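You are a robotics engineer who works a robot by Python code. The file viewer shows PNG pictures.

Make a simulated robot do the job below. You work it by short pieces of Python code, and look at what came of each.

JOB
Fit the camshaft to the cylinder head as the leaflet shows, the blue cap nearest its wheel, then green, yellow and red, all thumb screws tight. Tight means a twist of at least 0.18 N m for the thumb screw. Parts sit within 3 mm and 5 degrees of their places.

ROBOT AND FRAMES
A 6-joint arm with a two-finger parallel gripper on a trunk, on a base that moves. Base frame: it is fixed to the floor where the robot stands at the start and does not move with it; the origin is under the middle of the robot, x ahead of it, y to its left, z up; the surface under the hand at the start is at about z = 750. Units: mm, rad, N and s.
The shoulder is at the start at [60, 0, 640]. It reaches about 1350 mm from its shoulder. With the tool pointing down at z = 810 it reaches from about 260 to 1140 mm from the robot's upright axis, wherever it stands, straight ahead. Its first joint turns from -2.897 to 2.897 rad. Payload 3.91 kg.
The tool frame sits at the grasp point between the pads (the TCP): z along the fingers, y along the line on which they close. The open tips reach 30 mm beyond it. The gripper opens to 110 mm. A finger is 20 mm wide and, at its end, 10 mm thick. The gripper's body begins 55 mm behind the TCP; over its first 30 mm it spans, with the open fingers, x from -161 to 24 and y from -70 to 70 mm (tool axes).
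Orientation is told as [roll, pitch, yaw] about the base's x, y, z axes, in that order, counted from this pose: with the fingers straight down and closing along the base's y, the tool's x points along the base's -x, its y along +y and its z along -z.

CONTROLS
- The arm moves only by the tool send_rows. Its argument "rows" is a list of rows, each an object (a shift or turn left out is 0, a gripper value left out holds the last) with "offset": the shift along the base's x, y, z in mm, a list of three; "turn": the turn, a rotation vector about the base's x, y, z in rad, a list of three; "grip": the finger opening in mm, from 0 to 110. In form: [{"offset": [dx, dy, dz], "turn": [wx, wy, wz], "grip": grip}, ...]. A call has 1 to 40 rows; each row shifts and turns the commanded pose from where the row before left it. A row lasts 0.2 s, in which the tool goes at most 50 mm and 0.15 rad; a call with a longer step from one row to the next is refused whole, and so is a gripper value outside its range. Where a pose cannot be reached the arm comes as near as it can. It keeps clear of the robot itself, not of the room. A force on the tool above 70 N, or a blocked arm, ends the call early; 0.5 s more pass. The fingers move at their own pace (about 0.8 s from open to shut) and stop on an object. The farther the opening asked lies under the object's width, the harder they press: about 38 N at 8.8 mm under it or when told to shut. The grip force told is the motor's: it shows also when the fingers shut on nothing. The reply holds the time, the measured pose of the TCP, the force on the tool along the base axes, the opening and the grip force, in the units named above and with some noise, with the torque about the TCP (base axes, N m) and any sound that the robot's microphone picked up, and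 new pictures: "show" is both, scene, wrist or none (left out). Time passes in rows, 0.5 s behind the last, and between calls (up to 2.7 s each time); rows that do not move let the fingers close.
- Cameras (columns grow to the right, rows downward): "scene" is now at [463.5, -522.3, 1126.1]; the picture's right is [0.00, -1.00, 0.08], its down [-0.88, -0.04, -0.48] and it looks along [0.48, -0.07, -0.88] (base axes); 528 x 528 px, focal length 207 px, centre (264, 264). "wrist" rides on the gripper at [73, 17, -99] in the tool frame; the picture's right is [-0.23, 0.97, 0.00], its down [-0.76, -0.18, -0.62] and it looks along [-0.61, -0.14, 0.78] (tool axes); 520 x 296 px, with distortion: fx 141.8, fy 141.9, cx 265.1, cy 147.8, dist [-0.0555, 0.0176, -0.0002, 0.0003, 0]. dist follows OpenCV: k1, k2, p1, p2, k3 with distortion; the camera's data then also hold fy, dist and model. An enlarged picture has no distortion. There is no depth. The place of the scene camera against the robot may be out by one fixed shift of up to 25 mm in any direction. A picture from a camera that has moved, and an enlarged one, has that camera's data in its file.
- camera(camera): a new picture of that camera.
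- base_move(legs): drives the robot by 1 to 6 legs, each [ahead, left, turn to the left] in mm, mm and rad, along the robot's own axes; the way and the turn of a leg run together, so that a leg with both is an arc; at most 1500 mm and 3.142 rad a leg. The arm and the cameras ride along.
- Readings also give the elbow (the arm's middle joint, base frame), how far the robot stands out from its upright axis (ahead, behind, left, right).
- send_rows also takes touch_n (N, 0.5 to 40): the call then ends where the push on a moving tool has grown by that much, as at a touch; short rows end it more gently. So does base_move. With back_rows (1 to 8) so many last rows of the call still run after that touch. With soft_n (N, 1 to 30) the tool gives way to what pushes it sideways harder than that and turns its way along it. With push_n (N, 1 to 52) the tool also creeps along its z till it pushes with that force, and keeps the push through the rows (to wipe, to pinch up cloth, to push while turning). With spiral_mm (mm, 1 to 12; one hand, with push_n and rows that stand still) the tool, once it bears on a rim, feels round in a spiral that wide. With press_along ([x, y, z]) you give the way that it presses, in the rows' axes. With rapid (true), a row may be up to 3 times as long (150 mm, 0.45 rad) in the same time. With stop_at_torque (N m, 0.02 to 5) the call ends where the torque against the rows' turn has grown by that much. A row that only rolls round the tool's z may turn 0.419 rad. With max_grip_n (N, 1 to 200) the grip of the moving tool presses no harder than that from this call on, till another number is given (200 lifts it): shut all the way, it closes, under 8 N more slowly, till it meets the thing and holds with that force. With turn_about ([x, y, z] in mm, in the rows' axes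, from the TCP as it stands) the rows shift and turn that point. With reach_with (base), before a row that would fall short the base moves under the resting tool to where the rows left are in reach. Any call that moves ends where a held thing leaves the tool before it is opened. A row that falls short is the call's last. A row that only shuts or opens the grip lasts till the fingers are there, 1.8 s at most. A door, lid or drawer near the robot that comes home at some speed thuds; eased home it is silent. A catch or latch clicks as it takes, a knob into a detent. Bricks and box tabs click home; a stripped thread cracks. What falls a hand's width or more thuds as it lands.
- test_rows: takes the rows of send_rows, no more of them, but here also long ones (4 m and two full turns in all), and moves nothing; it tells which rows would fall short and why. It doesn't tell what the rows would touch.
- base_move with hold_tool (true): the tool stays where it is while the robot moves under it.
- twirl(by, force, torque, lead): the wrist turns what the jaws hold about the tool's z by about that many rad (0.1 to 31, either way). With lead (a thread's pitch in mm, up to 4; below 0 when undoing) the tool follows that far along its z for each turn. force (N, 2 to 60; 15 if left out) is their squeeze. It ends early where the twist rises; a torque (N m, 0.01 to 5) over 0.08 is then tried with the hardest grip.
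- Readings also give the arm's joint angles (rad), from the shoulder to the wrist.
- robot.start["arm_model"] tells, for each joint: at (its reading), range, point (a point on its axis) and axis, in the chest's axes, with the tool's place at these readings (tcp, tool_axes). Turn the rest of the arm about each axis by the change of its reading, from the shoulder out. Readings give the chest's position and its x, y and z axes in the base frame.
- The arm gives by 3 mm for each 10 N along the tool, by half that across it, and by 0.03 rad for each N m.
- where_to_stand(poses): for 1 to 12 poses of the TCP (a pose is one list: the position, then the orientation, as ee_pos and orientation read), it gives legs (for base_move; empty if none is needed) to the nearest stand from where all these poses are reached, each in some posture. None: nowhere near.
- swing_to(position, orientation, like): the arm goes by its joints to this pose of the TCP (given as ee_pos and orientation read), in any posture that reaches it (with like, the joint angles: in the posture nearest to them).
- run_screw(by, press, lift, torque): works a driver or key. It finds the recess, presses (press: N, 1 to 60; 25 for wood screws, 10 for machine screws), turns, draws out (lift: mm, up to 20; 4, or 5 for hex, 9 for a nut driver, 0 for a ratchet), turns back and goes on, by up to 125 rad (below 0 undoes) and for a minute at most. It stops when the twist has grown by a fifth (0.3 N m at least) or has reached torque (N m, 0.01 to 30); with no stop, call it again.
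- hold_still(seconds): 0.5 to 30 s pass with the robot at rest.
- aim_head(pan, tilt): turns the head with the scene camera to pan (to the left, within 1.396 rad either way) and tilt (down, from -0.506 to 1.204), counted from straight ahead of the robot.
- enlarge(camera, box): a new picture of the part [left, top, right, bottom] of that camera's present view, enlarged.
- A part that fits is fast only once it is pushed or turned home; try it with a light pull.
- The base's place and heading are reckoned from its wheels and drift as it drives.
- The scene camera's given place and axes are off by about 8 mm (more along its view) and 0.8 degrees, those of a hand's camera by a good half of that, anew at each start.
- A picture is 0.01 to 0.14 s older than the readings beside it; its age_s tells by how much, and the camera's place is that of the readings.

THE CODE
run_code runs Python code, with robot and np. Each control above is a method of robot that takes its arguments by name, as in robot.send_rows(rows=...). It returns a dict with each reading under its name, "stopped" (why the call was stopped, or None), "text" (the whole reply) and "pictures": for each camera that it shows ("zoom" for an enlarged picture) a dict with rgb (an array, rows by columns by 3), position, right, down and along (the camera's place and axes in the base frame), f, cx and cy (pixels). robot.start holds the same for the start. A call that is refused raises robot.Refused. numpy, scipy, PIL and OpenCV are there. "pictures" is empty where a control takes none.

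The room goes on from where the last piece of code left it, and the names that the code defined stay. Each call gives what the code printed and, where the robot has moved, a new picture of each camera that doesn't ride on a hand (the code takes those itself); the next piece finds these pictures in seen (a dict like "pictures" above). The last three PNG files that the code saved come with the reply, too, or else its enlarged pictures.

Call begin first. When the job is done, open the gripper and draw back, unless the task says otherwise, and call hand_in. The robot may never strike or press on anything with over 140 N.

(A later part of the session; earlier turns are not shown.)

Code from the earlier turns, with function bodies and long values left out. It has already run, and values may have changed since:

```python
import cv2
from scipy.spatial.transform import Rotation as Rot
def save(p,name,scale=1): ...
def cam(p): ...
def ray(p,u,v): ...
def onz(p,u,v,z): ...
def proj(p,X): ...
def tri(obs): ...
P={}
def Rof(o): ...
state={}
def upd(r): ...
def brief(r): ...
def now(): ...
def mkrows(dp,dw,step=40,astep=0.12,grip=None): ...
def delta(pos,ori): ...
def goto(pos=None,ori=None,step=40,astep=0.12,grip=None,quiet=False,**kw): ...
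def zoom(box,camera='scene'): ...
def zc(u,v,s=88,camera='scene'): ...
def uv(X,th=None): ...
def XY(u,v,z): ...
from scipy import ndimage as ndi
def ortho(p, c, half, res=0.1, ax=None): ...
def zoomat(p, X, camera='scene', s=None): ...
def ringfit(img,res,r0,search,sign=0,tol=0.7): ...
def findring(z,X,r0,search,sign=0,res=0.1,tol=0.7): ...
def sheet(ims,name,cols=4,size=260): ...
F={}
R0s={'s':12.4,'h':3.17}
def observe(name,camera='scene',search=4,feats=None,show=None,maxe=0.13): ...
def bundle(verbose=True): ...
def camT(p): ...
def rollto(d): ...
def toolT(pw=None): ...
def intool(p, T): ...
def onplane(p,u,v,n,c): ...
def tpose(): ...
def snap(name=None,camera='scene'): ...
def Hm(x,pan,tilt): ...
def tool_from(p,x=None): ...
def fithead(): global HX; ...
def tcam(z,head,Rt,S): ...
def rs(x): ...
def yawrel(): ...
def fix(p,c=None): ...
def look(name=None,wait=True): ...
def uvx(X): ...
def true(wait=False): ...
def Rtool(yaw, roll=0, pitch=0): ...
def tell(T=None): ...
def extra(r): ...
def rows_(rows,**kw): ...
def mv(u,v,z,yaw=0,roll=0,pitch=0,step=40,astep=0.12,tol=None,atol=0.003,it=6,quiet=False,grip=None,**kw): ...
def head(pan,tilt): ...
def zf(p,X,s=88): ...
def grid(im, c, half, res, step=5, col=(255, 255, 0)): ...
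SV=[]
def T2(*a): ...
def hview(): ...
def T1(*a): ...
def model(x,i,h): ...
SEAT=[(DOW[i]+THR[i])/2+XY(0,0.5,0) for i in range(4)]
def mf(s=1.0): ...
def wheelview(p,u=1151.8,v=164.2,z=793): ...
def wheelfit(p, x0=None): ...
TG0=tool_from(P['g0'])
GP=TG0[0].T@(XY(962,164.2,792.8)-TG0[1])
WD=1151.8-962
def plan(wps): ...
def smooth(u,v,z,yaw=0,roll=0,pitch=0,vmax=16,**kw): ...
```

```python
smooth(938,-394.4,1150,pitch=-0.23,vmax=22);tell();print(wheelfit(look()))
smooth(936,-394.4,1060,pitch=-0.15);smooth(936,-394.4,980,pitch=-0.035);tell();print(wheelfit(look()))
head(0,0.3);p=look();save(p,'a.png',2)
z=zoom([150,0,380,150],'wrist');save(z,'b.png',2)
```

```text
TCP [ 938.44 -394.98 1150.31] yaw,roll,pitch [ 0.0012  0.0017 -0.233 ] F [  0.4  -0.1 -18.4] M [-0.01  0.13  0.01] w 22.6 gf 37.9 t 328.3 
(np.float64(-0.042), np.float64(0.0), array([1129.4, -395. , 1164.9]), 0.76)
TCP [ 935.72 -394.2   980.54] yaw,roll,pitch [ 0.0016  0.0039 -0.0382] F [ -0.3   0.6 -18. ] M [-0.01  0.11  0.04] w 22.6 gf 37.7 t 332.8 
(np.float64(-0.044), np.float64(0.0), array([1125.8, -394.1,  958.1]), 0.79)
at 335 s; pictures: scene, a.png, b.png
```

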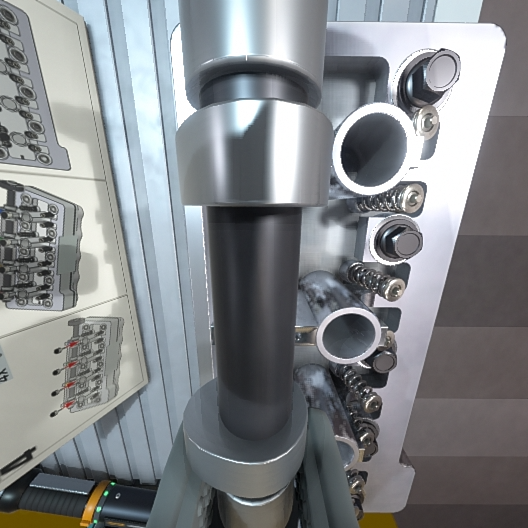

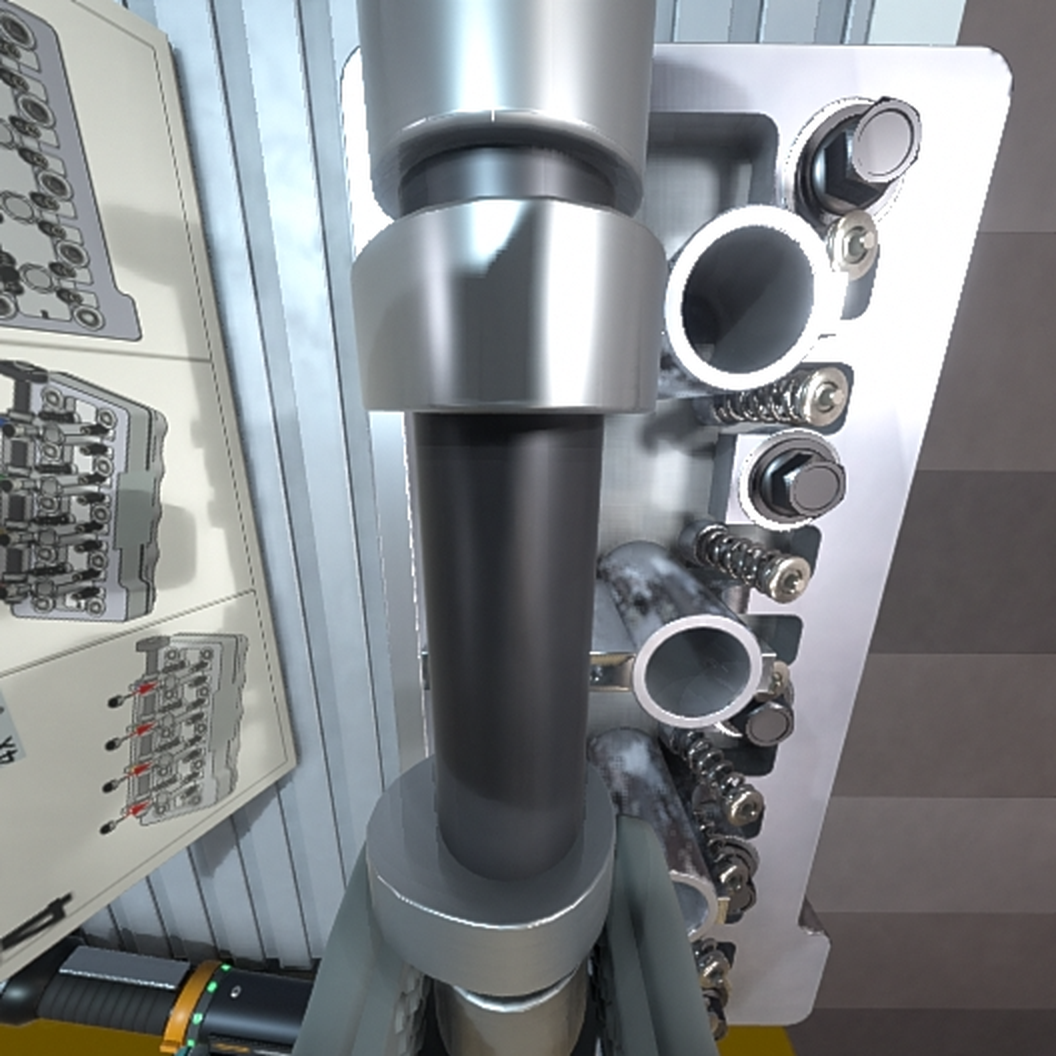

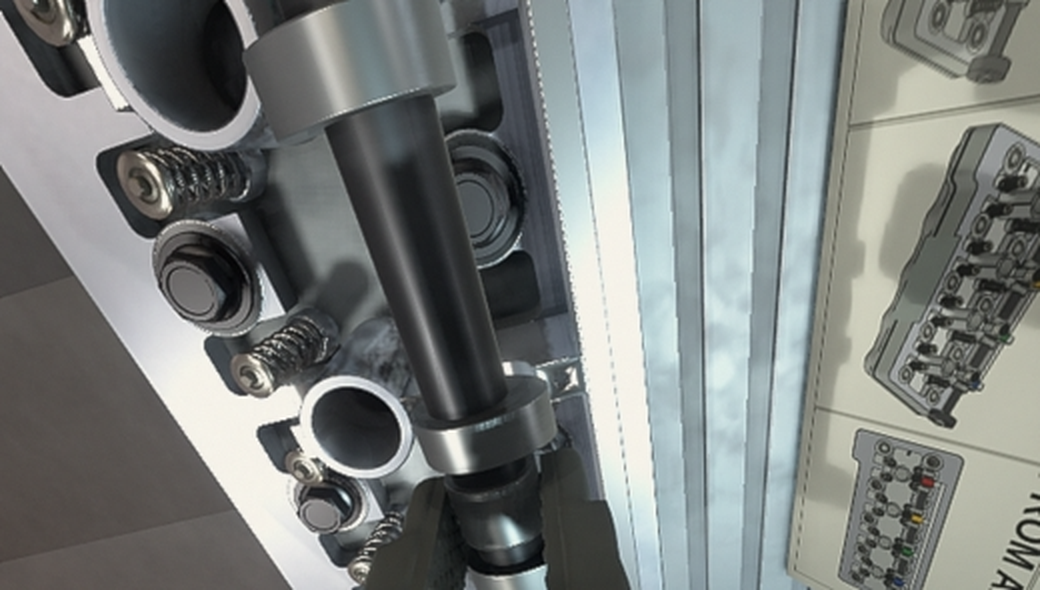

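```python
head(0,-0.3)
def where(Pt,T=None):
    R,t=T or true();return uvx(t+R@Pt)
def mvp(Pt,tgt,yaw=0,roll=0,pitch=0,tol=0.35,atol=0.002,it=10,gain=0.8,step=8,quiet=False,axes=(1,1,1),**kw):
    Rg=Rtool(yaw,roll,pitch);Pt=np.array(Pt,float)
    for i in range(it+1):
        R,t=true();e=(np.array(tgt,float)-uvx(t+R@Pt))*axes;dw=Rot.from_matrix(Rg@R.T).as_rotvec()
        if (np.linalg.norm(e)<tol and np.abs(uvx(dw)).max()<atol) or i==it: break
        g=1 if np.linalg.norm(e)>3 else gain
        dw=dw*(1 if np.linalg.norm(dw)>0.02 else gain*0.7)
        dp=XY(*e)*g-np.cross(dw,R@Pt)
        r=rows_(mkrows(dp,dw,step,0.05),**kw)
        if r['stopped']: tell();return False
    if not quiet: print('point',np.round(uvx(t+R@Pt),2),'iters',i,end=' ');tell((R,t))
    return True
smooth(935.3,-394.3,950,pitch=-0.05,vmax=6)
mvp(GP,(936.25,-394.43,920),yaw=0.001,roll=-0.0016,pitch=-0.055,step=3,atol=0.003)
print(wheelfit(look()))
CP=GP+209.6*np.array([np.cos(0.0365),0,-np.sin(0.0365)])+[0,0.2,0];print('collar',where(CP))
z=zoom([150,0,380,150],'wrist');save(z,'b.png',2)
```

```text
point [ 936.05 -394.29  919.15] iters 10 TCP [ 935.37 -393.9   940.78] yaw,roll,pitch [ 0.0016 -0.0077 -0.0546] F [ -0.4  -1.  -16.6] M [ 0.01  0.11 -0.07] w 22.6 gf 37.9 t 344.4 
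(np.float64(-0.044), np.float64(0.0), array([1125.9, -394.1,  921.3]), 0.81)
collar [ 726.5259496  -394.48109599  915.60913025]
at 345 s; pictures: scene, b.png
```

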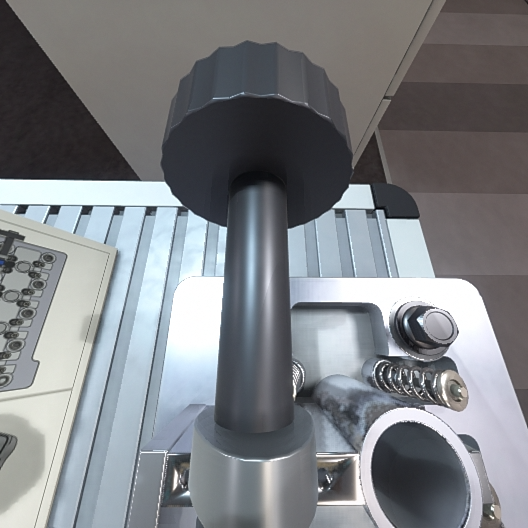

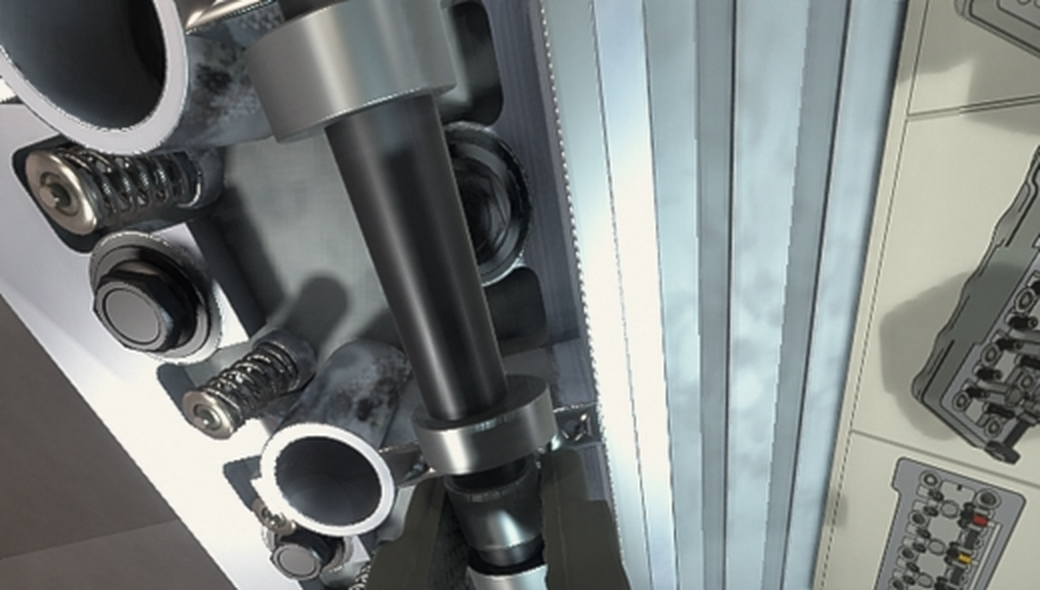

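```python
for i in range(14):
    R,t=true();g=uvx(t+R@GP);e=np.array([936.25,-394.43,900.3])-g
    d=np.r_[np.clip(e[:2]*0.5,-0.4,0.4),max(e[2],-2.0 if g[2]>904 else -1.0)]
    rows_([{'offset':(XY(*d)/2).tolist()}]*2);F_=mf(0.6);p=look(wait=False);T=tool_from(p)
    print(np.round(F_,1),'M',np.round(uvx(state['r']['moment']),2),'GP',np.round(where(GP,T),2),'col',np.round(where(CP,T),2),wheelfit(p)[:2])
    if F_[2]>-15.5 or np.hypot(*F_[:2])>2: break
tell();head(0,0.0);p=look();save(p,'a.png',2)
z=zoom([200,60,330,150],'wrist');save(z,'b.png',2)
```

```text
[ -0.1  -0.2 -17.5] M [-0.01  0.1  -0.01] GP [ 936.23 -394.45  918.16] col [ 726.66 -394.56  914.4 ] (np.float64(-0.044), np.float64(0.0))
[  0.1  -0.3 -17.4] M [0.   0.09 0.  ] GP [ 936.58 -394.48  916.38] col [ 727.02 -394.61  912.65] (np.float64(-0.044), np.float64(0.0))
[ -0.2   0.1 -17.7] M [0.03 0.04 0.01] GP [ 935.55 -394.49  913.78] col [ 725.99 -394.61  910.05] (np.float64(-0.044), np.float64(0.0))
[ -0.1   0.2 -17.4] M [ 0.01  0.09 -0.02] GP [ 935.78 -394.48  911.28] col [ 726.21 -394.6   907.54] (np.float64(-0.044), np.float64(0.0))
[  0.1  -0.3 -17.6] M [ 0.01  0.1  -0.01] GP [ 935.92 -394.51  910.07] col [ 726.35 -394.63  906.31] (np.float64(-0.044), np.float64(0.0))
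[  0.3  -0.1 -17.8] M [0.   0.06 0.  ] GP [ 936.06 -394.55  907.66] col [ 726.49 -394.66  903.9 ] (np.float64(-0.044), np.float64(0.0))
[  0.    0.  -17.5] M [ 0.01  0.1  -0.01] GP [ 936.33 -394.63  905.16] col [ 726.76 -394.75  901.4 ] (np.float64(-0.044), np.float64(0.0))
[ -0.9   0.2 -17.6] M [-0.02  0.12  0.01] GP [ 936.25 -394.6   903.01] col [ 726.67 -394.69  899.61] (np.float64(-0.045), np.float64(0.0))
[ -0.6   0.1 -17.2] M [ 0.05  0.05 -0.02] GP [ 936.19 -394.64  901.92] col [ 726.62 -394.71  898.39] (np.float64(-0.045), np.float64(0.0))
[ -0.7   0.1 -17. ] M [0.01 0.07 0.01] GP [ 936.19 -394.64  901.92] col [ 726.62 -394.72  898.38] (np.float64(-0.045), np.float64(0.0))
[  0.2  -0.1 -12.7] M [ 0.1   0.13 -0.02] GP [ 936.25 -394.66  901.89] col [ 726.68 -394.76  898.31] (np.float64(-0.045), np.float64(0.0))
TCP [ 935.59 -394.31  923.52] yaw,roll,pitch [ 0.0016 -0.0059 -0.0536] F [  0.1  -0.3 -11.3] M [ 0.1   0.13 -0.02] w 22.6 gf 38.7 t 358.9
at 361 s; pictures: scene, a.png, b.png
```

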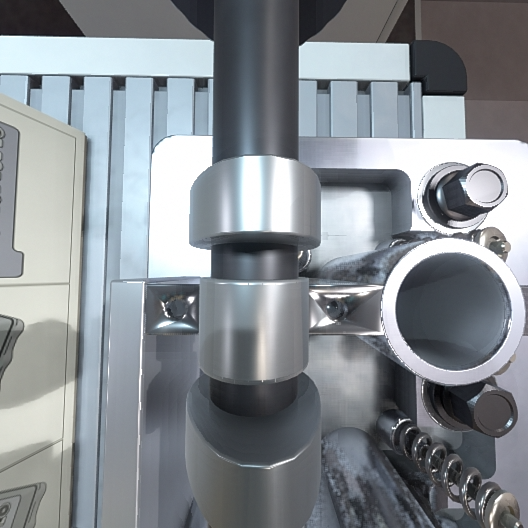

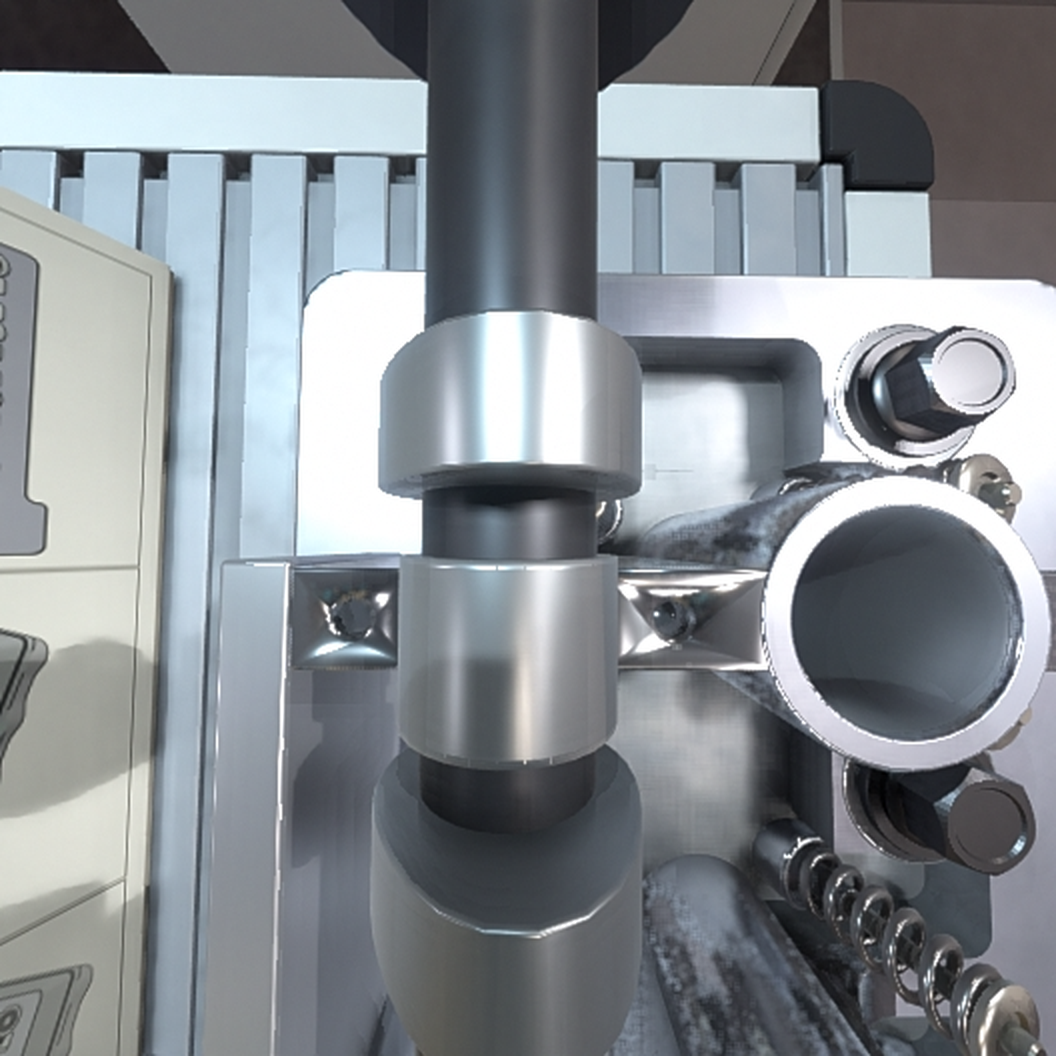

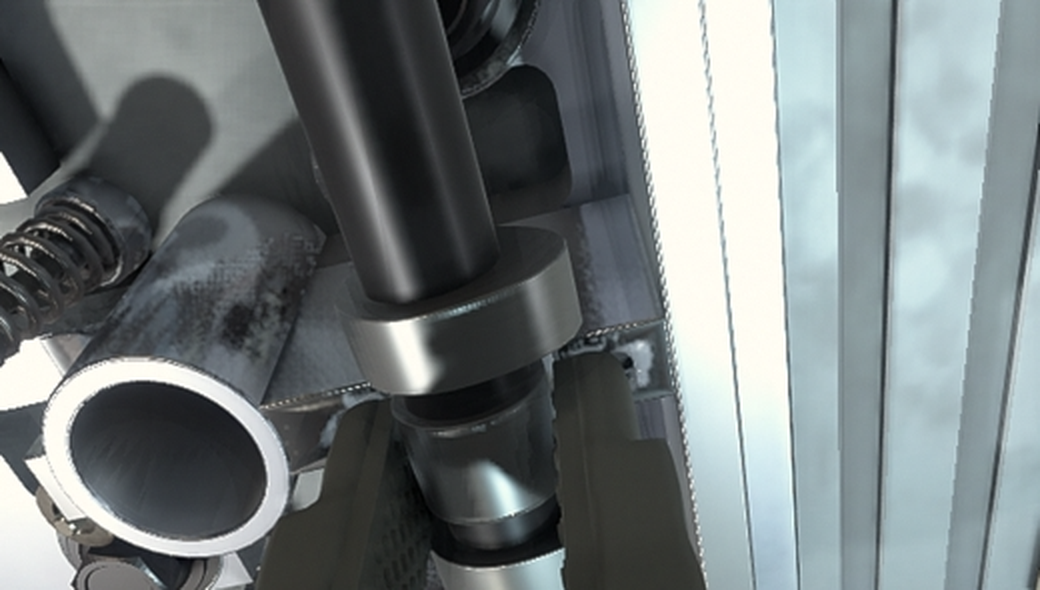

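```python
head(0,-0.3)
for g in [30,26,23,21,19,17,15,13,11,9,7]:
    r=rows_([{'grip':0},{},{},{},{}],max_grip_n=g);F_=mf(1.0);p=look(wait=False);T=tool_from(p)
    print(g,np.round(F_,1),'M',np.round(uvx(state['r']['moment']),2),'w',state['r']['grip_width'],state['r']['grasp_force'],'GP',np.round(where(GP,T),2),wheelfit(p))
    if F_[2]>-4: break
save(p,'a.png',1.5)
```

```text
30 [  0.3  -0.6 -10.5] M [0.05 0.13 0.  ] w 22.6 37.5 GP [ 936.2  -394.64  901.93] (np.float64(-0.045), np.float64(0.0), array([1126. , -394.4,  903.4]), 0.84)
26 [  0.1  -0.8 -10.4] M [0.09 0.17 0.  ] w 22.7 23.5 GP [ 936.1  -394.65  901.93] (np.float64(-0.045), np.float64(0.0), array([1125.9, -394.4,  904. ]), 0.83)
23 [  0.3  -0.4 -10.7] M [ 0.08  0.12 -0.01] w 22.7 23.1 GP [ 936.1  -394.65  901.93] (np.float64(-0.045), np.float64(0.0), array([1125.9, -394.4,  904. ]), 0.83)
21 [  0.2  -0.7 -10.4] M [0.07 0.14 0.  ] w 22.7 22.8 GP [ 936.1  -394.65  901.94] (np.float64(-0.045), np.float64(0.0), array([1125.9, -394.4,  904. ]), 0.83)
19 [  0.3  -0.7 -10.5] M [0.08 0.15 0.01] w 22.7 18.7 GP [ 936.18 -394.72  901.78] (np.float64(-0.045), np.float64(0.0), array([1126. , -394.4,  902.9]), 0.83)
17 [  0.4  -0.4 -10.7] M [0.05 0.19 0.02] w 22.7 19.4 GP [ 936.18 -394.72  901.78] (np.float64(-0.045), np.float64(0.0), array([1126. , -394.4,  902.9]), 0.83)
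15 [-0.7 -0.2 -9.6] M [ 0.02  0.01 -0.06] w 22.7 16.0 GP [ 935.81 -394.35  902.35] (np.float64(-0.12), np.float64(0.0), array([1125.3, -394.4,  890.7]), 0.67)
13 [-0.7 -0.1 -9.9] M [-0.   -0.01 -0.05] w 22.7 14.9 GP [ 935.82 -394.36  902.43] (np.float64(-0.12), np.float64(0.0), array([1125.3, -394.4,  890.8]), 0.66)
11 [-0.9 -1.5 21.4] M [-0.04  0.22 -0.04] w 12.0 10.5 GP [ 935.04 -394.51  910.96] (np.float64(-0.12), np.float64(0.0), array([1124.4, -394.3,  897.9]), 0.44)
at 381 s; pictures: scene, a.png
```

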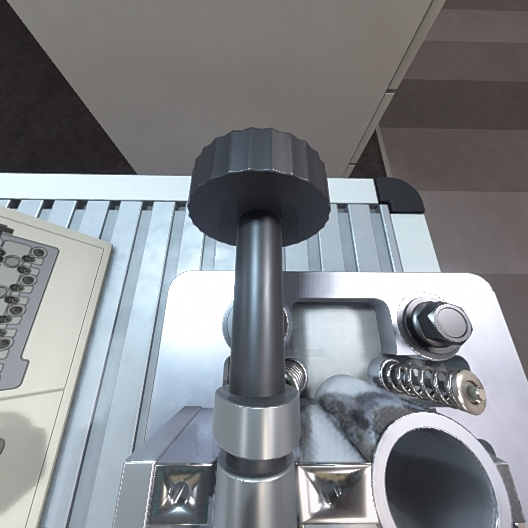

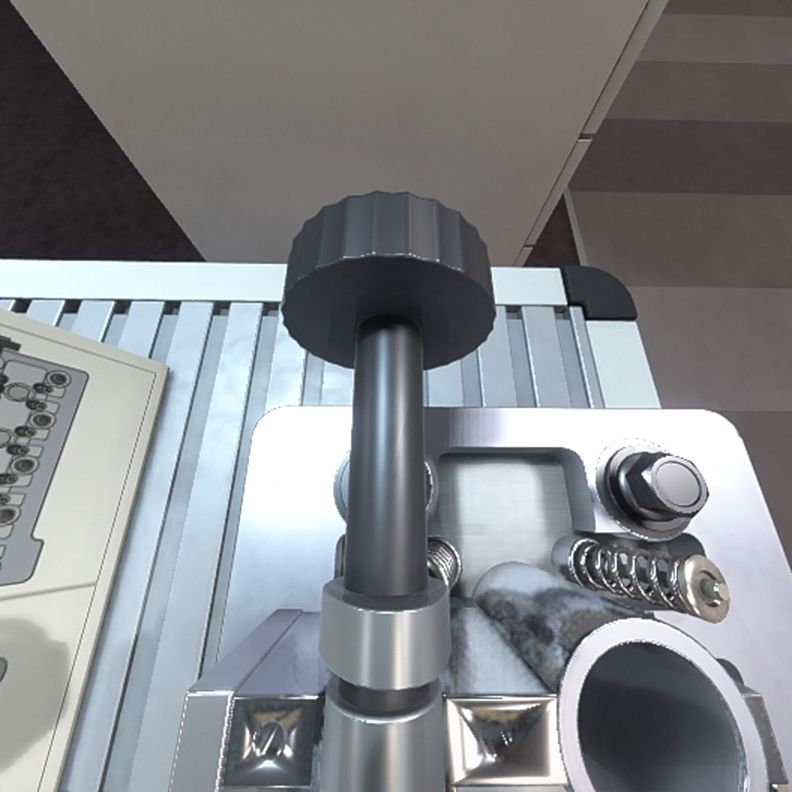

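```python
rows_([{'offset':[0,0,3],'grip':12}]*4);print(mf(0.6));tell()
rows_([{'offset':[0,0,10],'grip':30}]*3,max_grip_n=200);tell()
head(0,0);mv(780,-394.4,1080,quiet=True,grip=40);p=look();save(p,'a.png',2)
mv(619,-394.4,990,quiet=True);p=look();z=zf(p,SEAT[0],s=150);c=SEAT[0]
save(grid(ortho(z,c,(34,34),0.08),c,(34,34),0.08),'b.png')
```

```text
[ 0.15428917 -0.31479335  0.24      ]
TCP [ 935.37 -393.8   935.52] yaw,roll,pitch [ 0.0028 -0.0018 -0.0584] F [ 0.1 -0.3 -0.9] M [-0.03  0.02  0.  ] w 12.8 gf 0.0 t 385.1 
TCP [ 936.16 -393.78  964.95] yaw,roll,pitch [ 0.0028 -0.0008 -0.0575] F [-0.2  0.1  0. ] M [ 0.01  0.   -0.01] w 29.8 gf 0.1 t 386.1
at 391 s; pictures: scene, a.png, b.png
```

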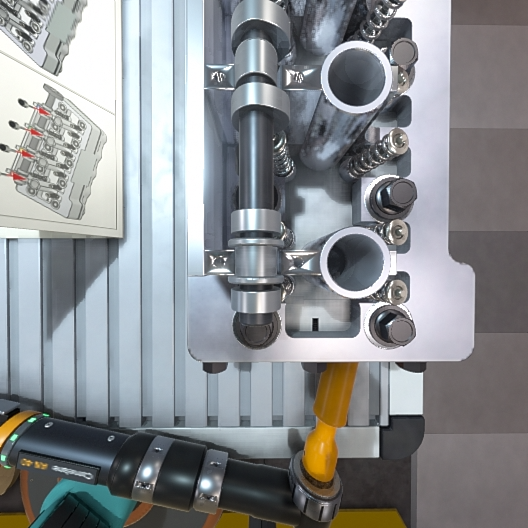

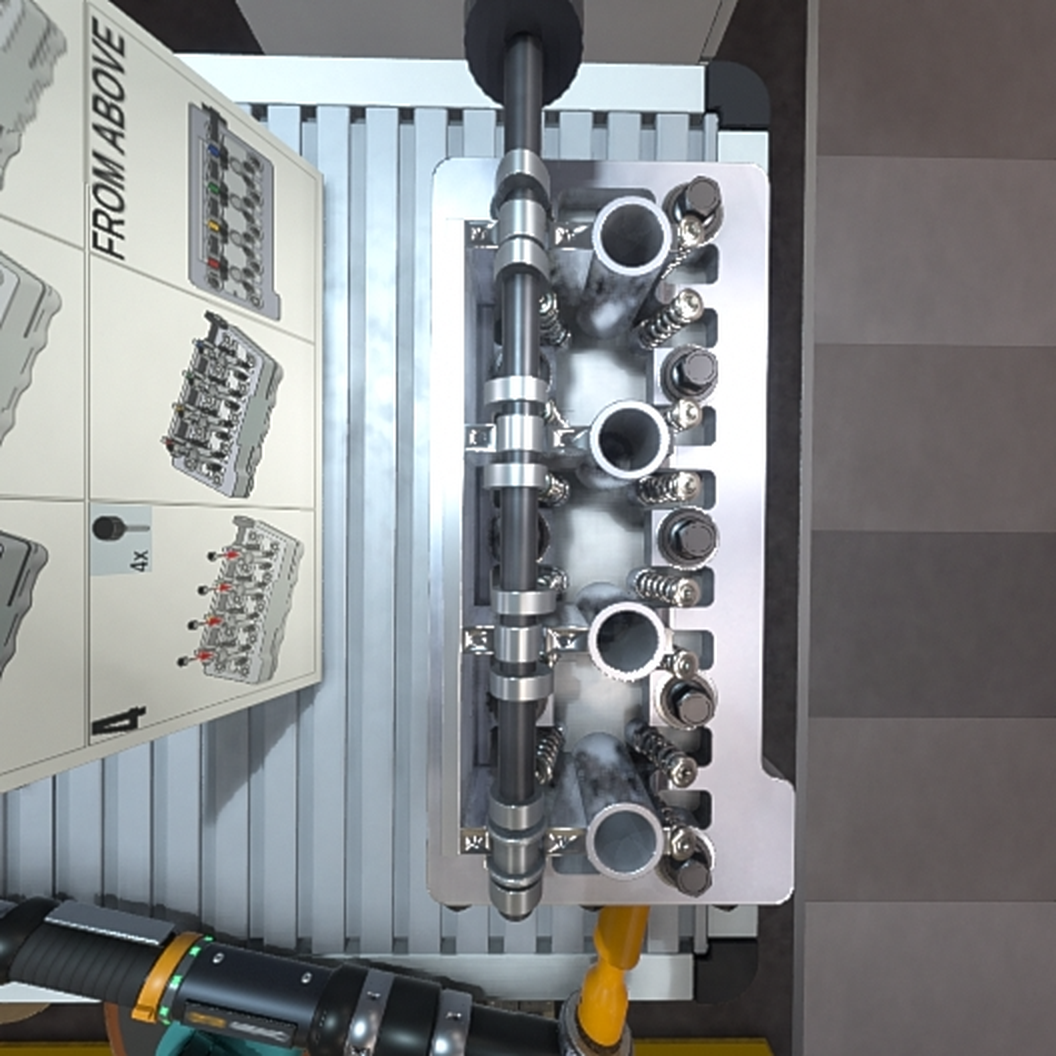

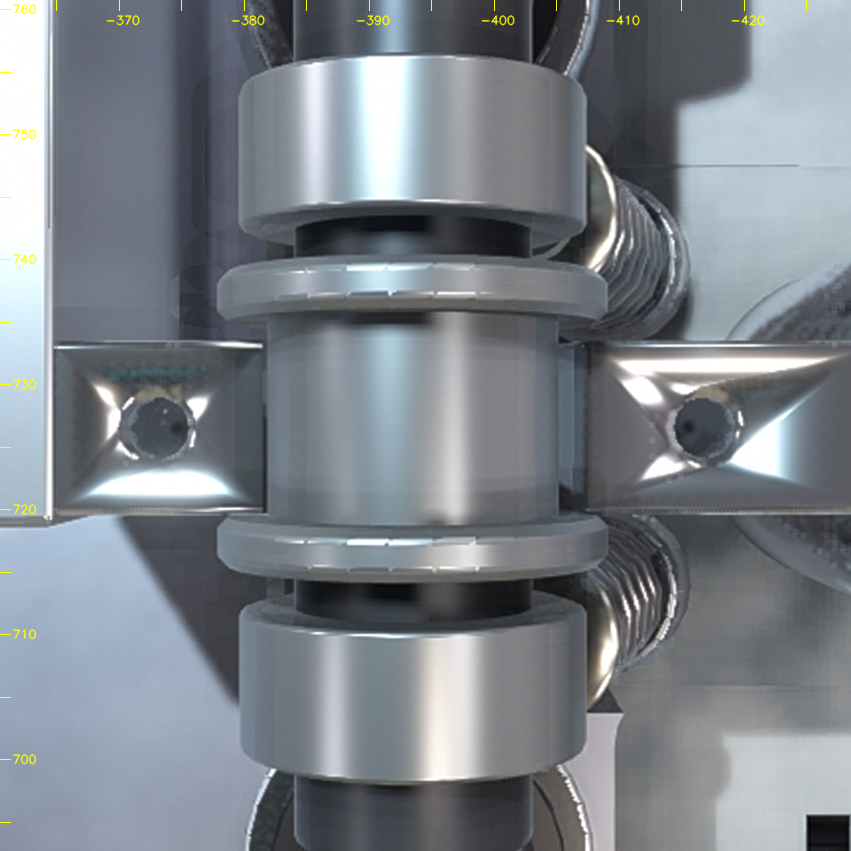

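```python
def shaftviews():
    V={}
    for i in (0,3):
        u=uvx(SEAT[i])[0]
        for v in (-394.4,-480):
            mv(u-108,v,990,quiet=True);p=look();V[i,v]=zf(p,SEAT[i],s=150)
    return V
V=shaftviews()
ims=[grid(ortho(V[k],SEAT[k[0]],(33,30),0.1),SEAT[k[0]],(33,30),0.1) for k in V]
save(np.vstack([np.hstack(ims[2:]),np.hstack(ims[:2])]),'a.png')
for k in V:print(k,uv(V[k]['position']))
```

```text
(0, -394.4) [ 728.7 -396.8 1010.1]
(0, -480) [ 729.9 -480.5 1009.7]
(3, -394.4) [1033.9 -397.  1012.4]
(3, -480) [1034.5 -480.7 1011.5]
at 399 s; pictures: scene, a.png
```

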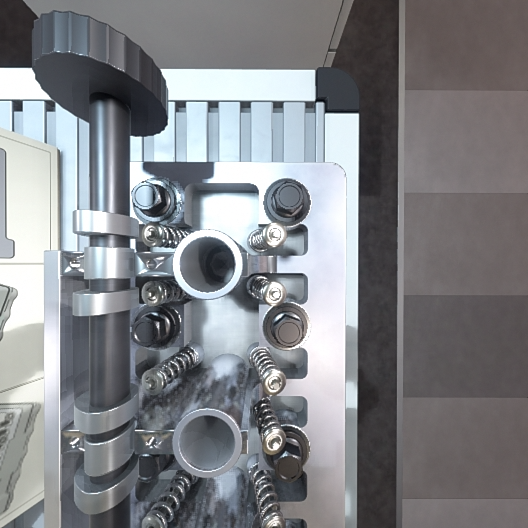

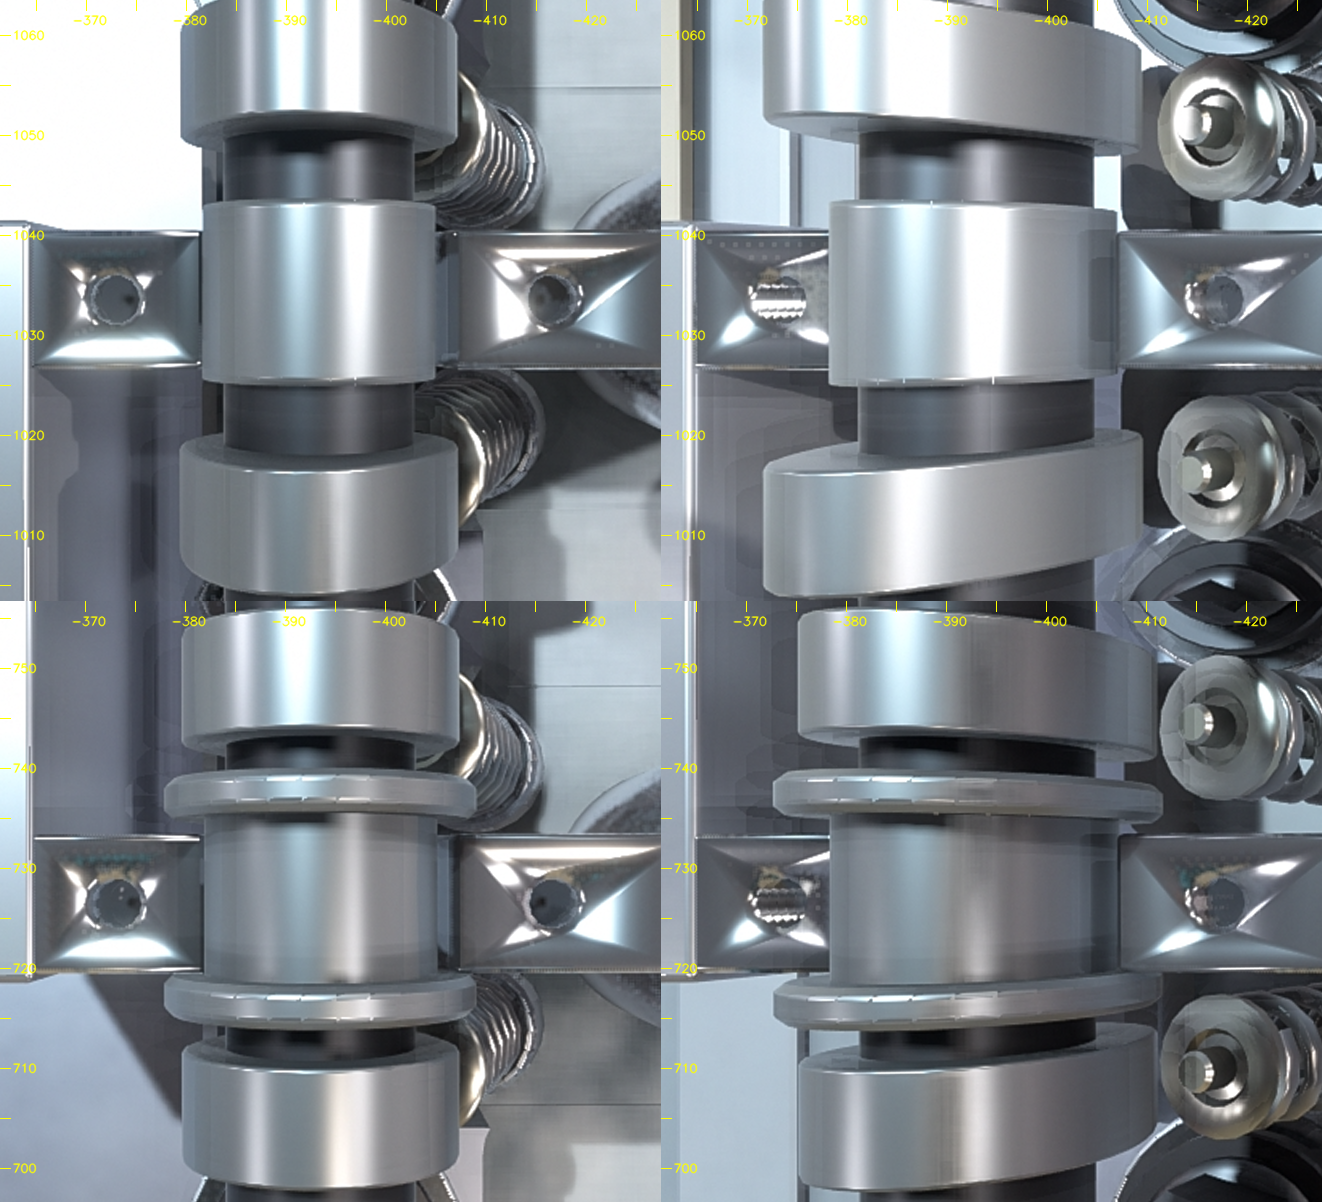

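```python
head(0,-0.3);mv(925,-393.4,945,quiet=True);pw_=look()
def wv(p,u,v,z):
    c=XY(u,v,z);im=ortho(p,c,(34,34),0.125,ax=(XY(0,-1,0),np.array([0,0,-1.])));im=np.clip(im.astype(float)*2,0,255).astype(np.uint8)
    cv2.line(im,(272,0),(272,545),(255,0,0));cv2.line(im,(0,272),(545,272),(255,0,0));return im
save(np.hstack([wv(SV[1][1][4],1151.8,164.2,792.3),wv(fix(P['g3']),1151.8,164.3,791.5),wv(fix(pw_),1126.7,-393.4,891.2)]),'a.png')
```

```text
at 402 s; pictures: scene, a.png
```

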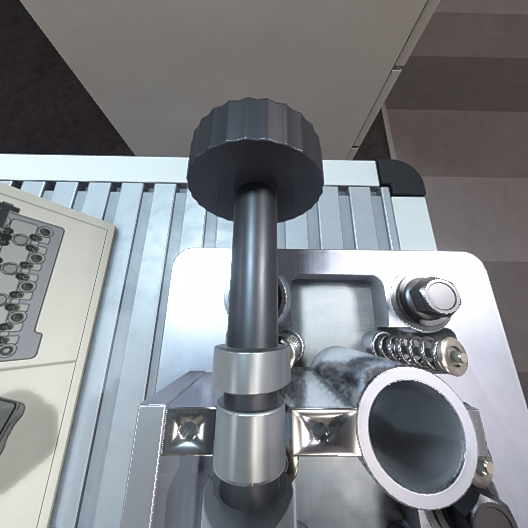

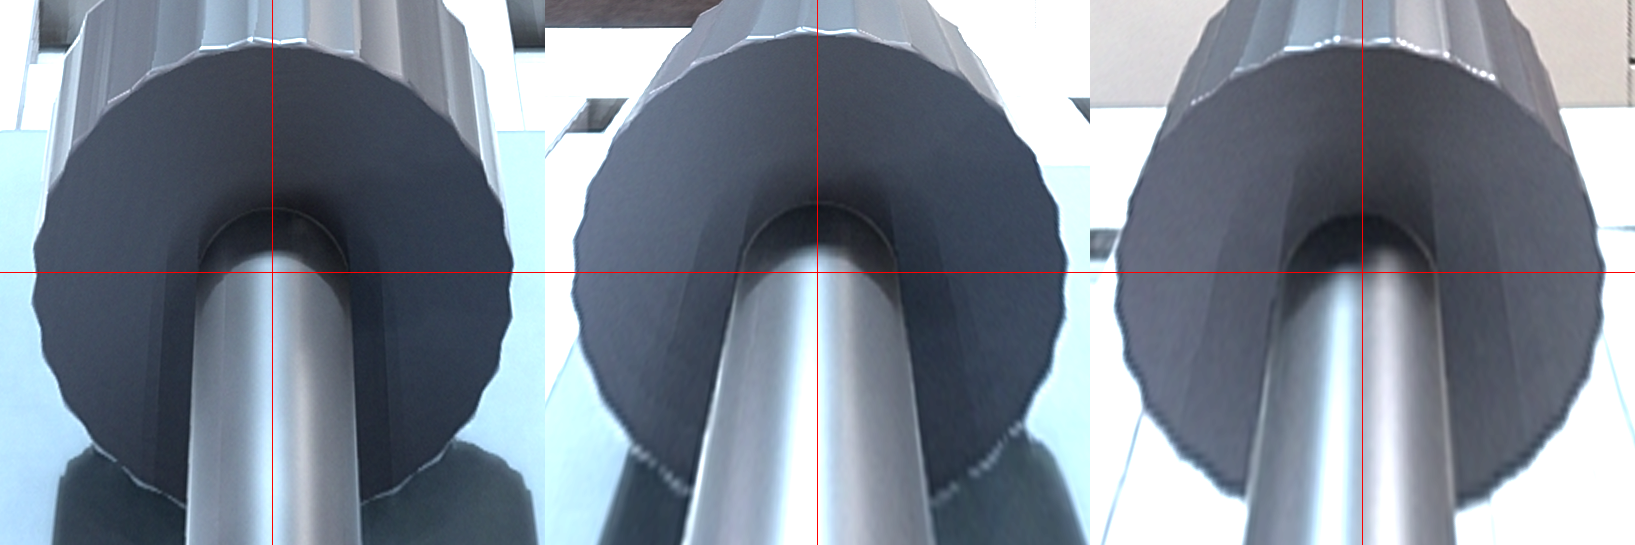

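```python
head(0,0);mv(760,-394,1090,quiet=True);mv(670,65,1090,quiet=True,grip=76);mv(666,65,930,quiet=True)
p=look();c=XY(774.6,64,788.9);z1=zf(p,c,s=130);a=grid(ortho(z1,c,(35,12),0.05),c,(35,12),0.05)
head(0,0.42);mv(774.6,64,870,tol=1,quiet=True);p=look();z2=zf(p,c-[0,0,10],s=170);b=grid(ortho(z2,c,(35,12),0.05),c,(35,12),0.05)
c2=XY(781.3,64,777);d=ortho(z2,c2,(35,15),0.05,ax=(XY(0,-1,0),np.array([0,0,-1.])))
save(np.vstack([a,b,d]),'a.png');print(uv(z1['position']),uv(z2['position']))
```

```text
[776.7  61.  948.5] [832.9  61.7 892.5]
at 416 s; pictures: scene, a.png
```

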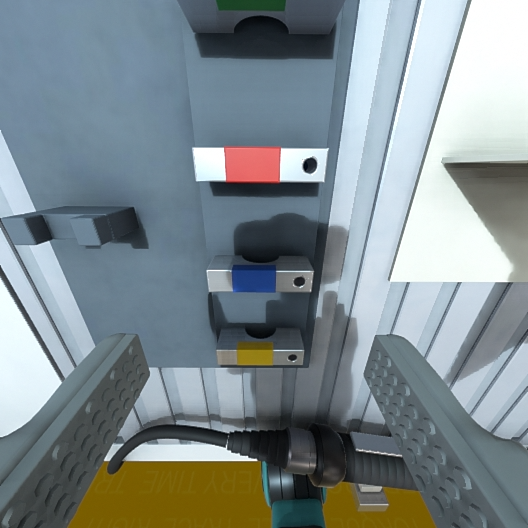

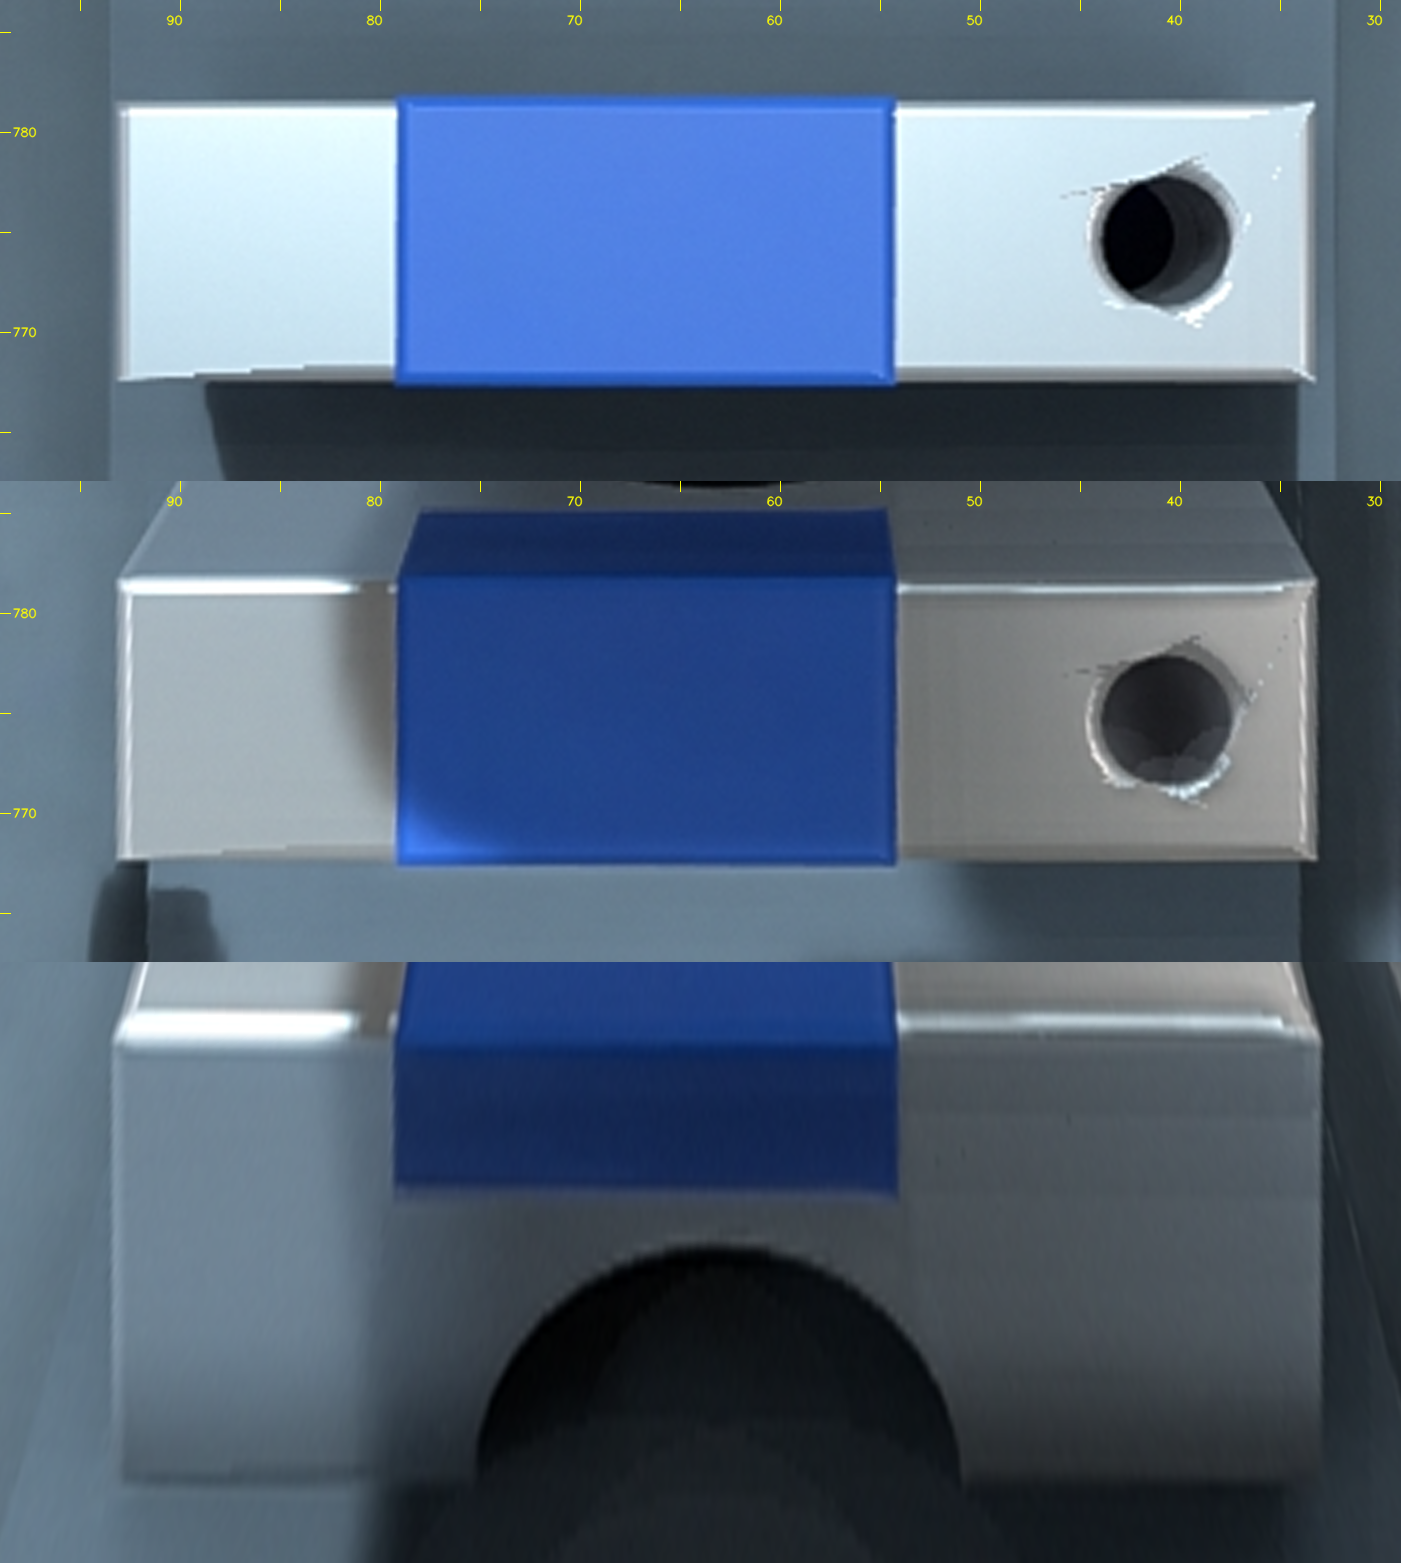

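```python
def ring(p,X,r0,sign,search=2.5,s=None):
    pf=fix(p);d=np.linalg.norm(X-pf['position']);s=s or int(np.clip(2.6*(r0+search+2)*207/d*1.3,88,400))
    z=zf(p,X,s)
    if z is None: return None
    Y,rr,e,vis=findring(z,X,r0,search,sign,res=0.05 if d<150 else 0.1);return Y,rr,e,vis
p=look()
for k in ['hY','hB','hR','hG']:
    o=ring(p,F[k],3.2,1)
    if o:print(k,np.round(uvx(o[0]),2),np.round(uvx(F[k]),2),round(o[1],2),round(o[2],3))
head(0,0);mv(800,65,1000,quiet=True);p=look()
for k in F:
    o=ring(p,F[k],R0s[k[0]],{'s':0,'h':1}[k[0]])
    if o:print(k,np.round(uvx(o[0]),2),np.round(uvx(F[k]),2),round(o[1],2),round(o[2],3))
print(state['r']['text'])
```

```text
hY [714.65  40.7  788.93] [714.63  41.23 788.93] 3.24 0.027
hB [774.65  40.7  788.92] [774.62  41.17 788.92] 3.27 0.019
hR [834.65  40.58 788.81] [834.54  41.08 788.81] 3.25 0.02
s1 [984.73  62.92 808.05] [984.66  63.38 808.05] 12.43 0.082
s2 [1044.7    62.97  808.02] [1044.64   63.33  808.02] 12.44 0.084
s3 [1104.68   62.96  807.97] [1104.64   63.28  807.97] 12.45 0.084
s4 [1164.5    62.91  807.91] [1164.66   63.21  807.91] 12.29 0.063
hG [894.6   40.5  788.79] [894.54  41.   788.79] 3.2 0.028
hR [834.64  40.6  788.81] [834.54  41.08 788.81] 3.22 0.029
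hB [774.69  40.7  788.92] [774.62  41.17 788.92] 3.23 0.02
hY [714.71  40.72 788.93] [714.63  41.23 788.93] 3.21 0.028
clock: 419.4
ee_pos: [728.9, -334.5, 1000.3]
orientation: [-0.008, -0.003, -0.512]
wrist_force: [0.1, -0.8, 0.6]
mean force: [-0.03, -0.16, -0.23]
moment: [-0.03, -0.02, 0.02]
grip_width: 75.9
grasp_force: 0.2
joint angles: [-0.15, 0.044, 0.0, 1.653, -0.007, 1.44, 0.131]
elbow: [217.3, -127.1, 1230.8]
robot x, y, heading: [97.8, -70.0, -0.534]
stands out: [805.0, 305.0, 305.0, 305.0]
chest position: [152.2, -101.6, 638.1]
chest axes: [[0.8611, -0.5084, -0.0032], [0.5084, 0.8611, -0.0003], [0.003, -0.0013, 1.0]]
head pan, tilt: [0.0, 0.002]
at 419 s; pictures: scene, 991_zoom.png, 992_zoom.png, 993_zoom.png
```

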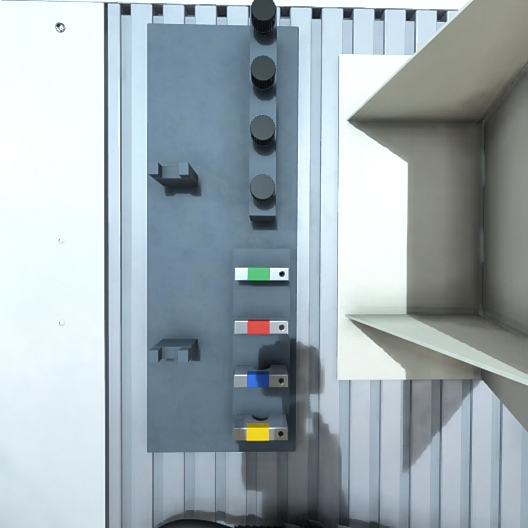

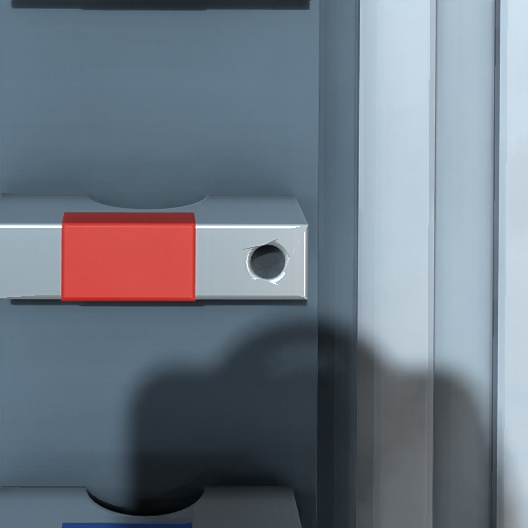

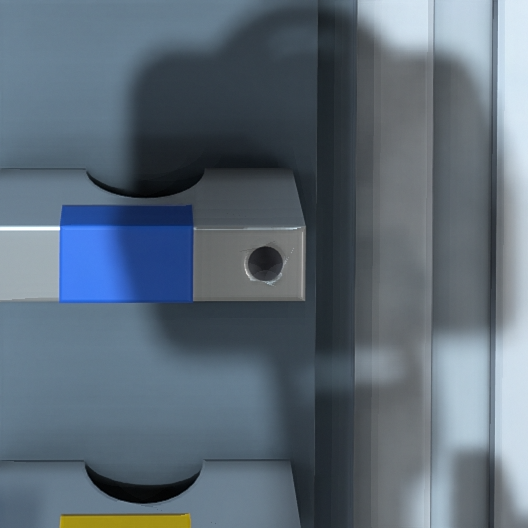

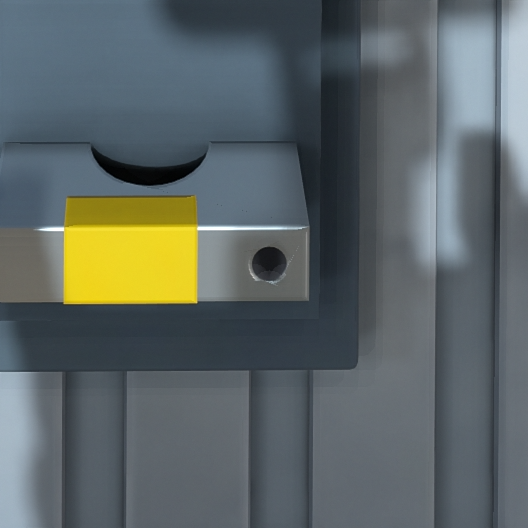

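```python
def ringF(k):
    p=look();o=ring(p,F[k],R0s[k[0]],{'s':0,'h':1}[k[0]]);print(k,np.round(uvx(o[0]),2),round(o[1],2),round(o[2],3));return o[0]
def pickcap(k,tilt=0.42):
    c=uvx(F[k]);head(0,0.42);mv(c[0],63.2,880,quiet=True,grip=72)
    F[k]=ringF(k);c=uvx(F[k])+[0,22.5,0]
    if tilt!=0.42: head(0,tilt)
    mvp([0,0,30],(c[0],c[1],800),tol=0.6,atol=0.004,it=4,step=25,quiet=True)
    ok=mvp([0,0,30],(c[0],c[1],775.3),tol=0.4,atol=0.003,it=8,step=8,touch_n=6)
    if not ok: return
    rows_([{'grip':64}]);rows_([{'grip':0},{},{}],max_grip_n=200);print(np.round(mf(),2),end=' ');T=true();tell(T)
    H=T[0].T@(F[k]-T[1]);print('hole in tool',np.round(H,2))
    for i in range(4):
        r=rows_([{'offset':[0,0,1.5]}]*2);F_=mf(0.5);print(np.round(F_,1),end=' ')
        if F_[2]<-15: return
    print();return H
HB=pickcap('hB')
rows_([{'offset':[0,0,10]}]*3);print(mf());p=look();save(p,'a.png',2)
```

```text
hB [774.6   40.66 788.92] 3.27 0.018
point [774.97  63.19 775.  ] iters 8 TCP [775.05  63.17 805.  ] yaw,roll,pitch [-0.0006  0.0007  0.0024] F [-0.1  0.8 -0.5] M [ 0.04 -0.01 -0.01] w 72.1 gf 0.1 t 429.8 
[-0.1  -0.08 -0.08] TCP [774.85  63.16 805.19] yaw,roll,pitch [-0.0007 -0.0004 -0.0031] F [0.2 0.  0.1] M [ 0.01 -0.05  0.01] w 58.6 gf 37.9 t 432.2 
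hole in tool [  0.29 -22.48  16.27]
[ 0.1 -0.  -0.4] [-0.1 -0.1 -0.3] [ 0.3  0.6 -0.3] [ 0.  -0.4 -0.3] 
[ 0.0271645   0.17596048 -0.01      ]
at 439 s; pictures: scene, a.png
```

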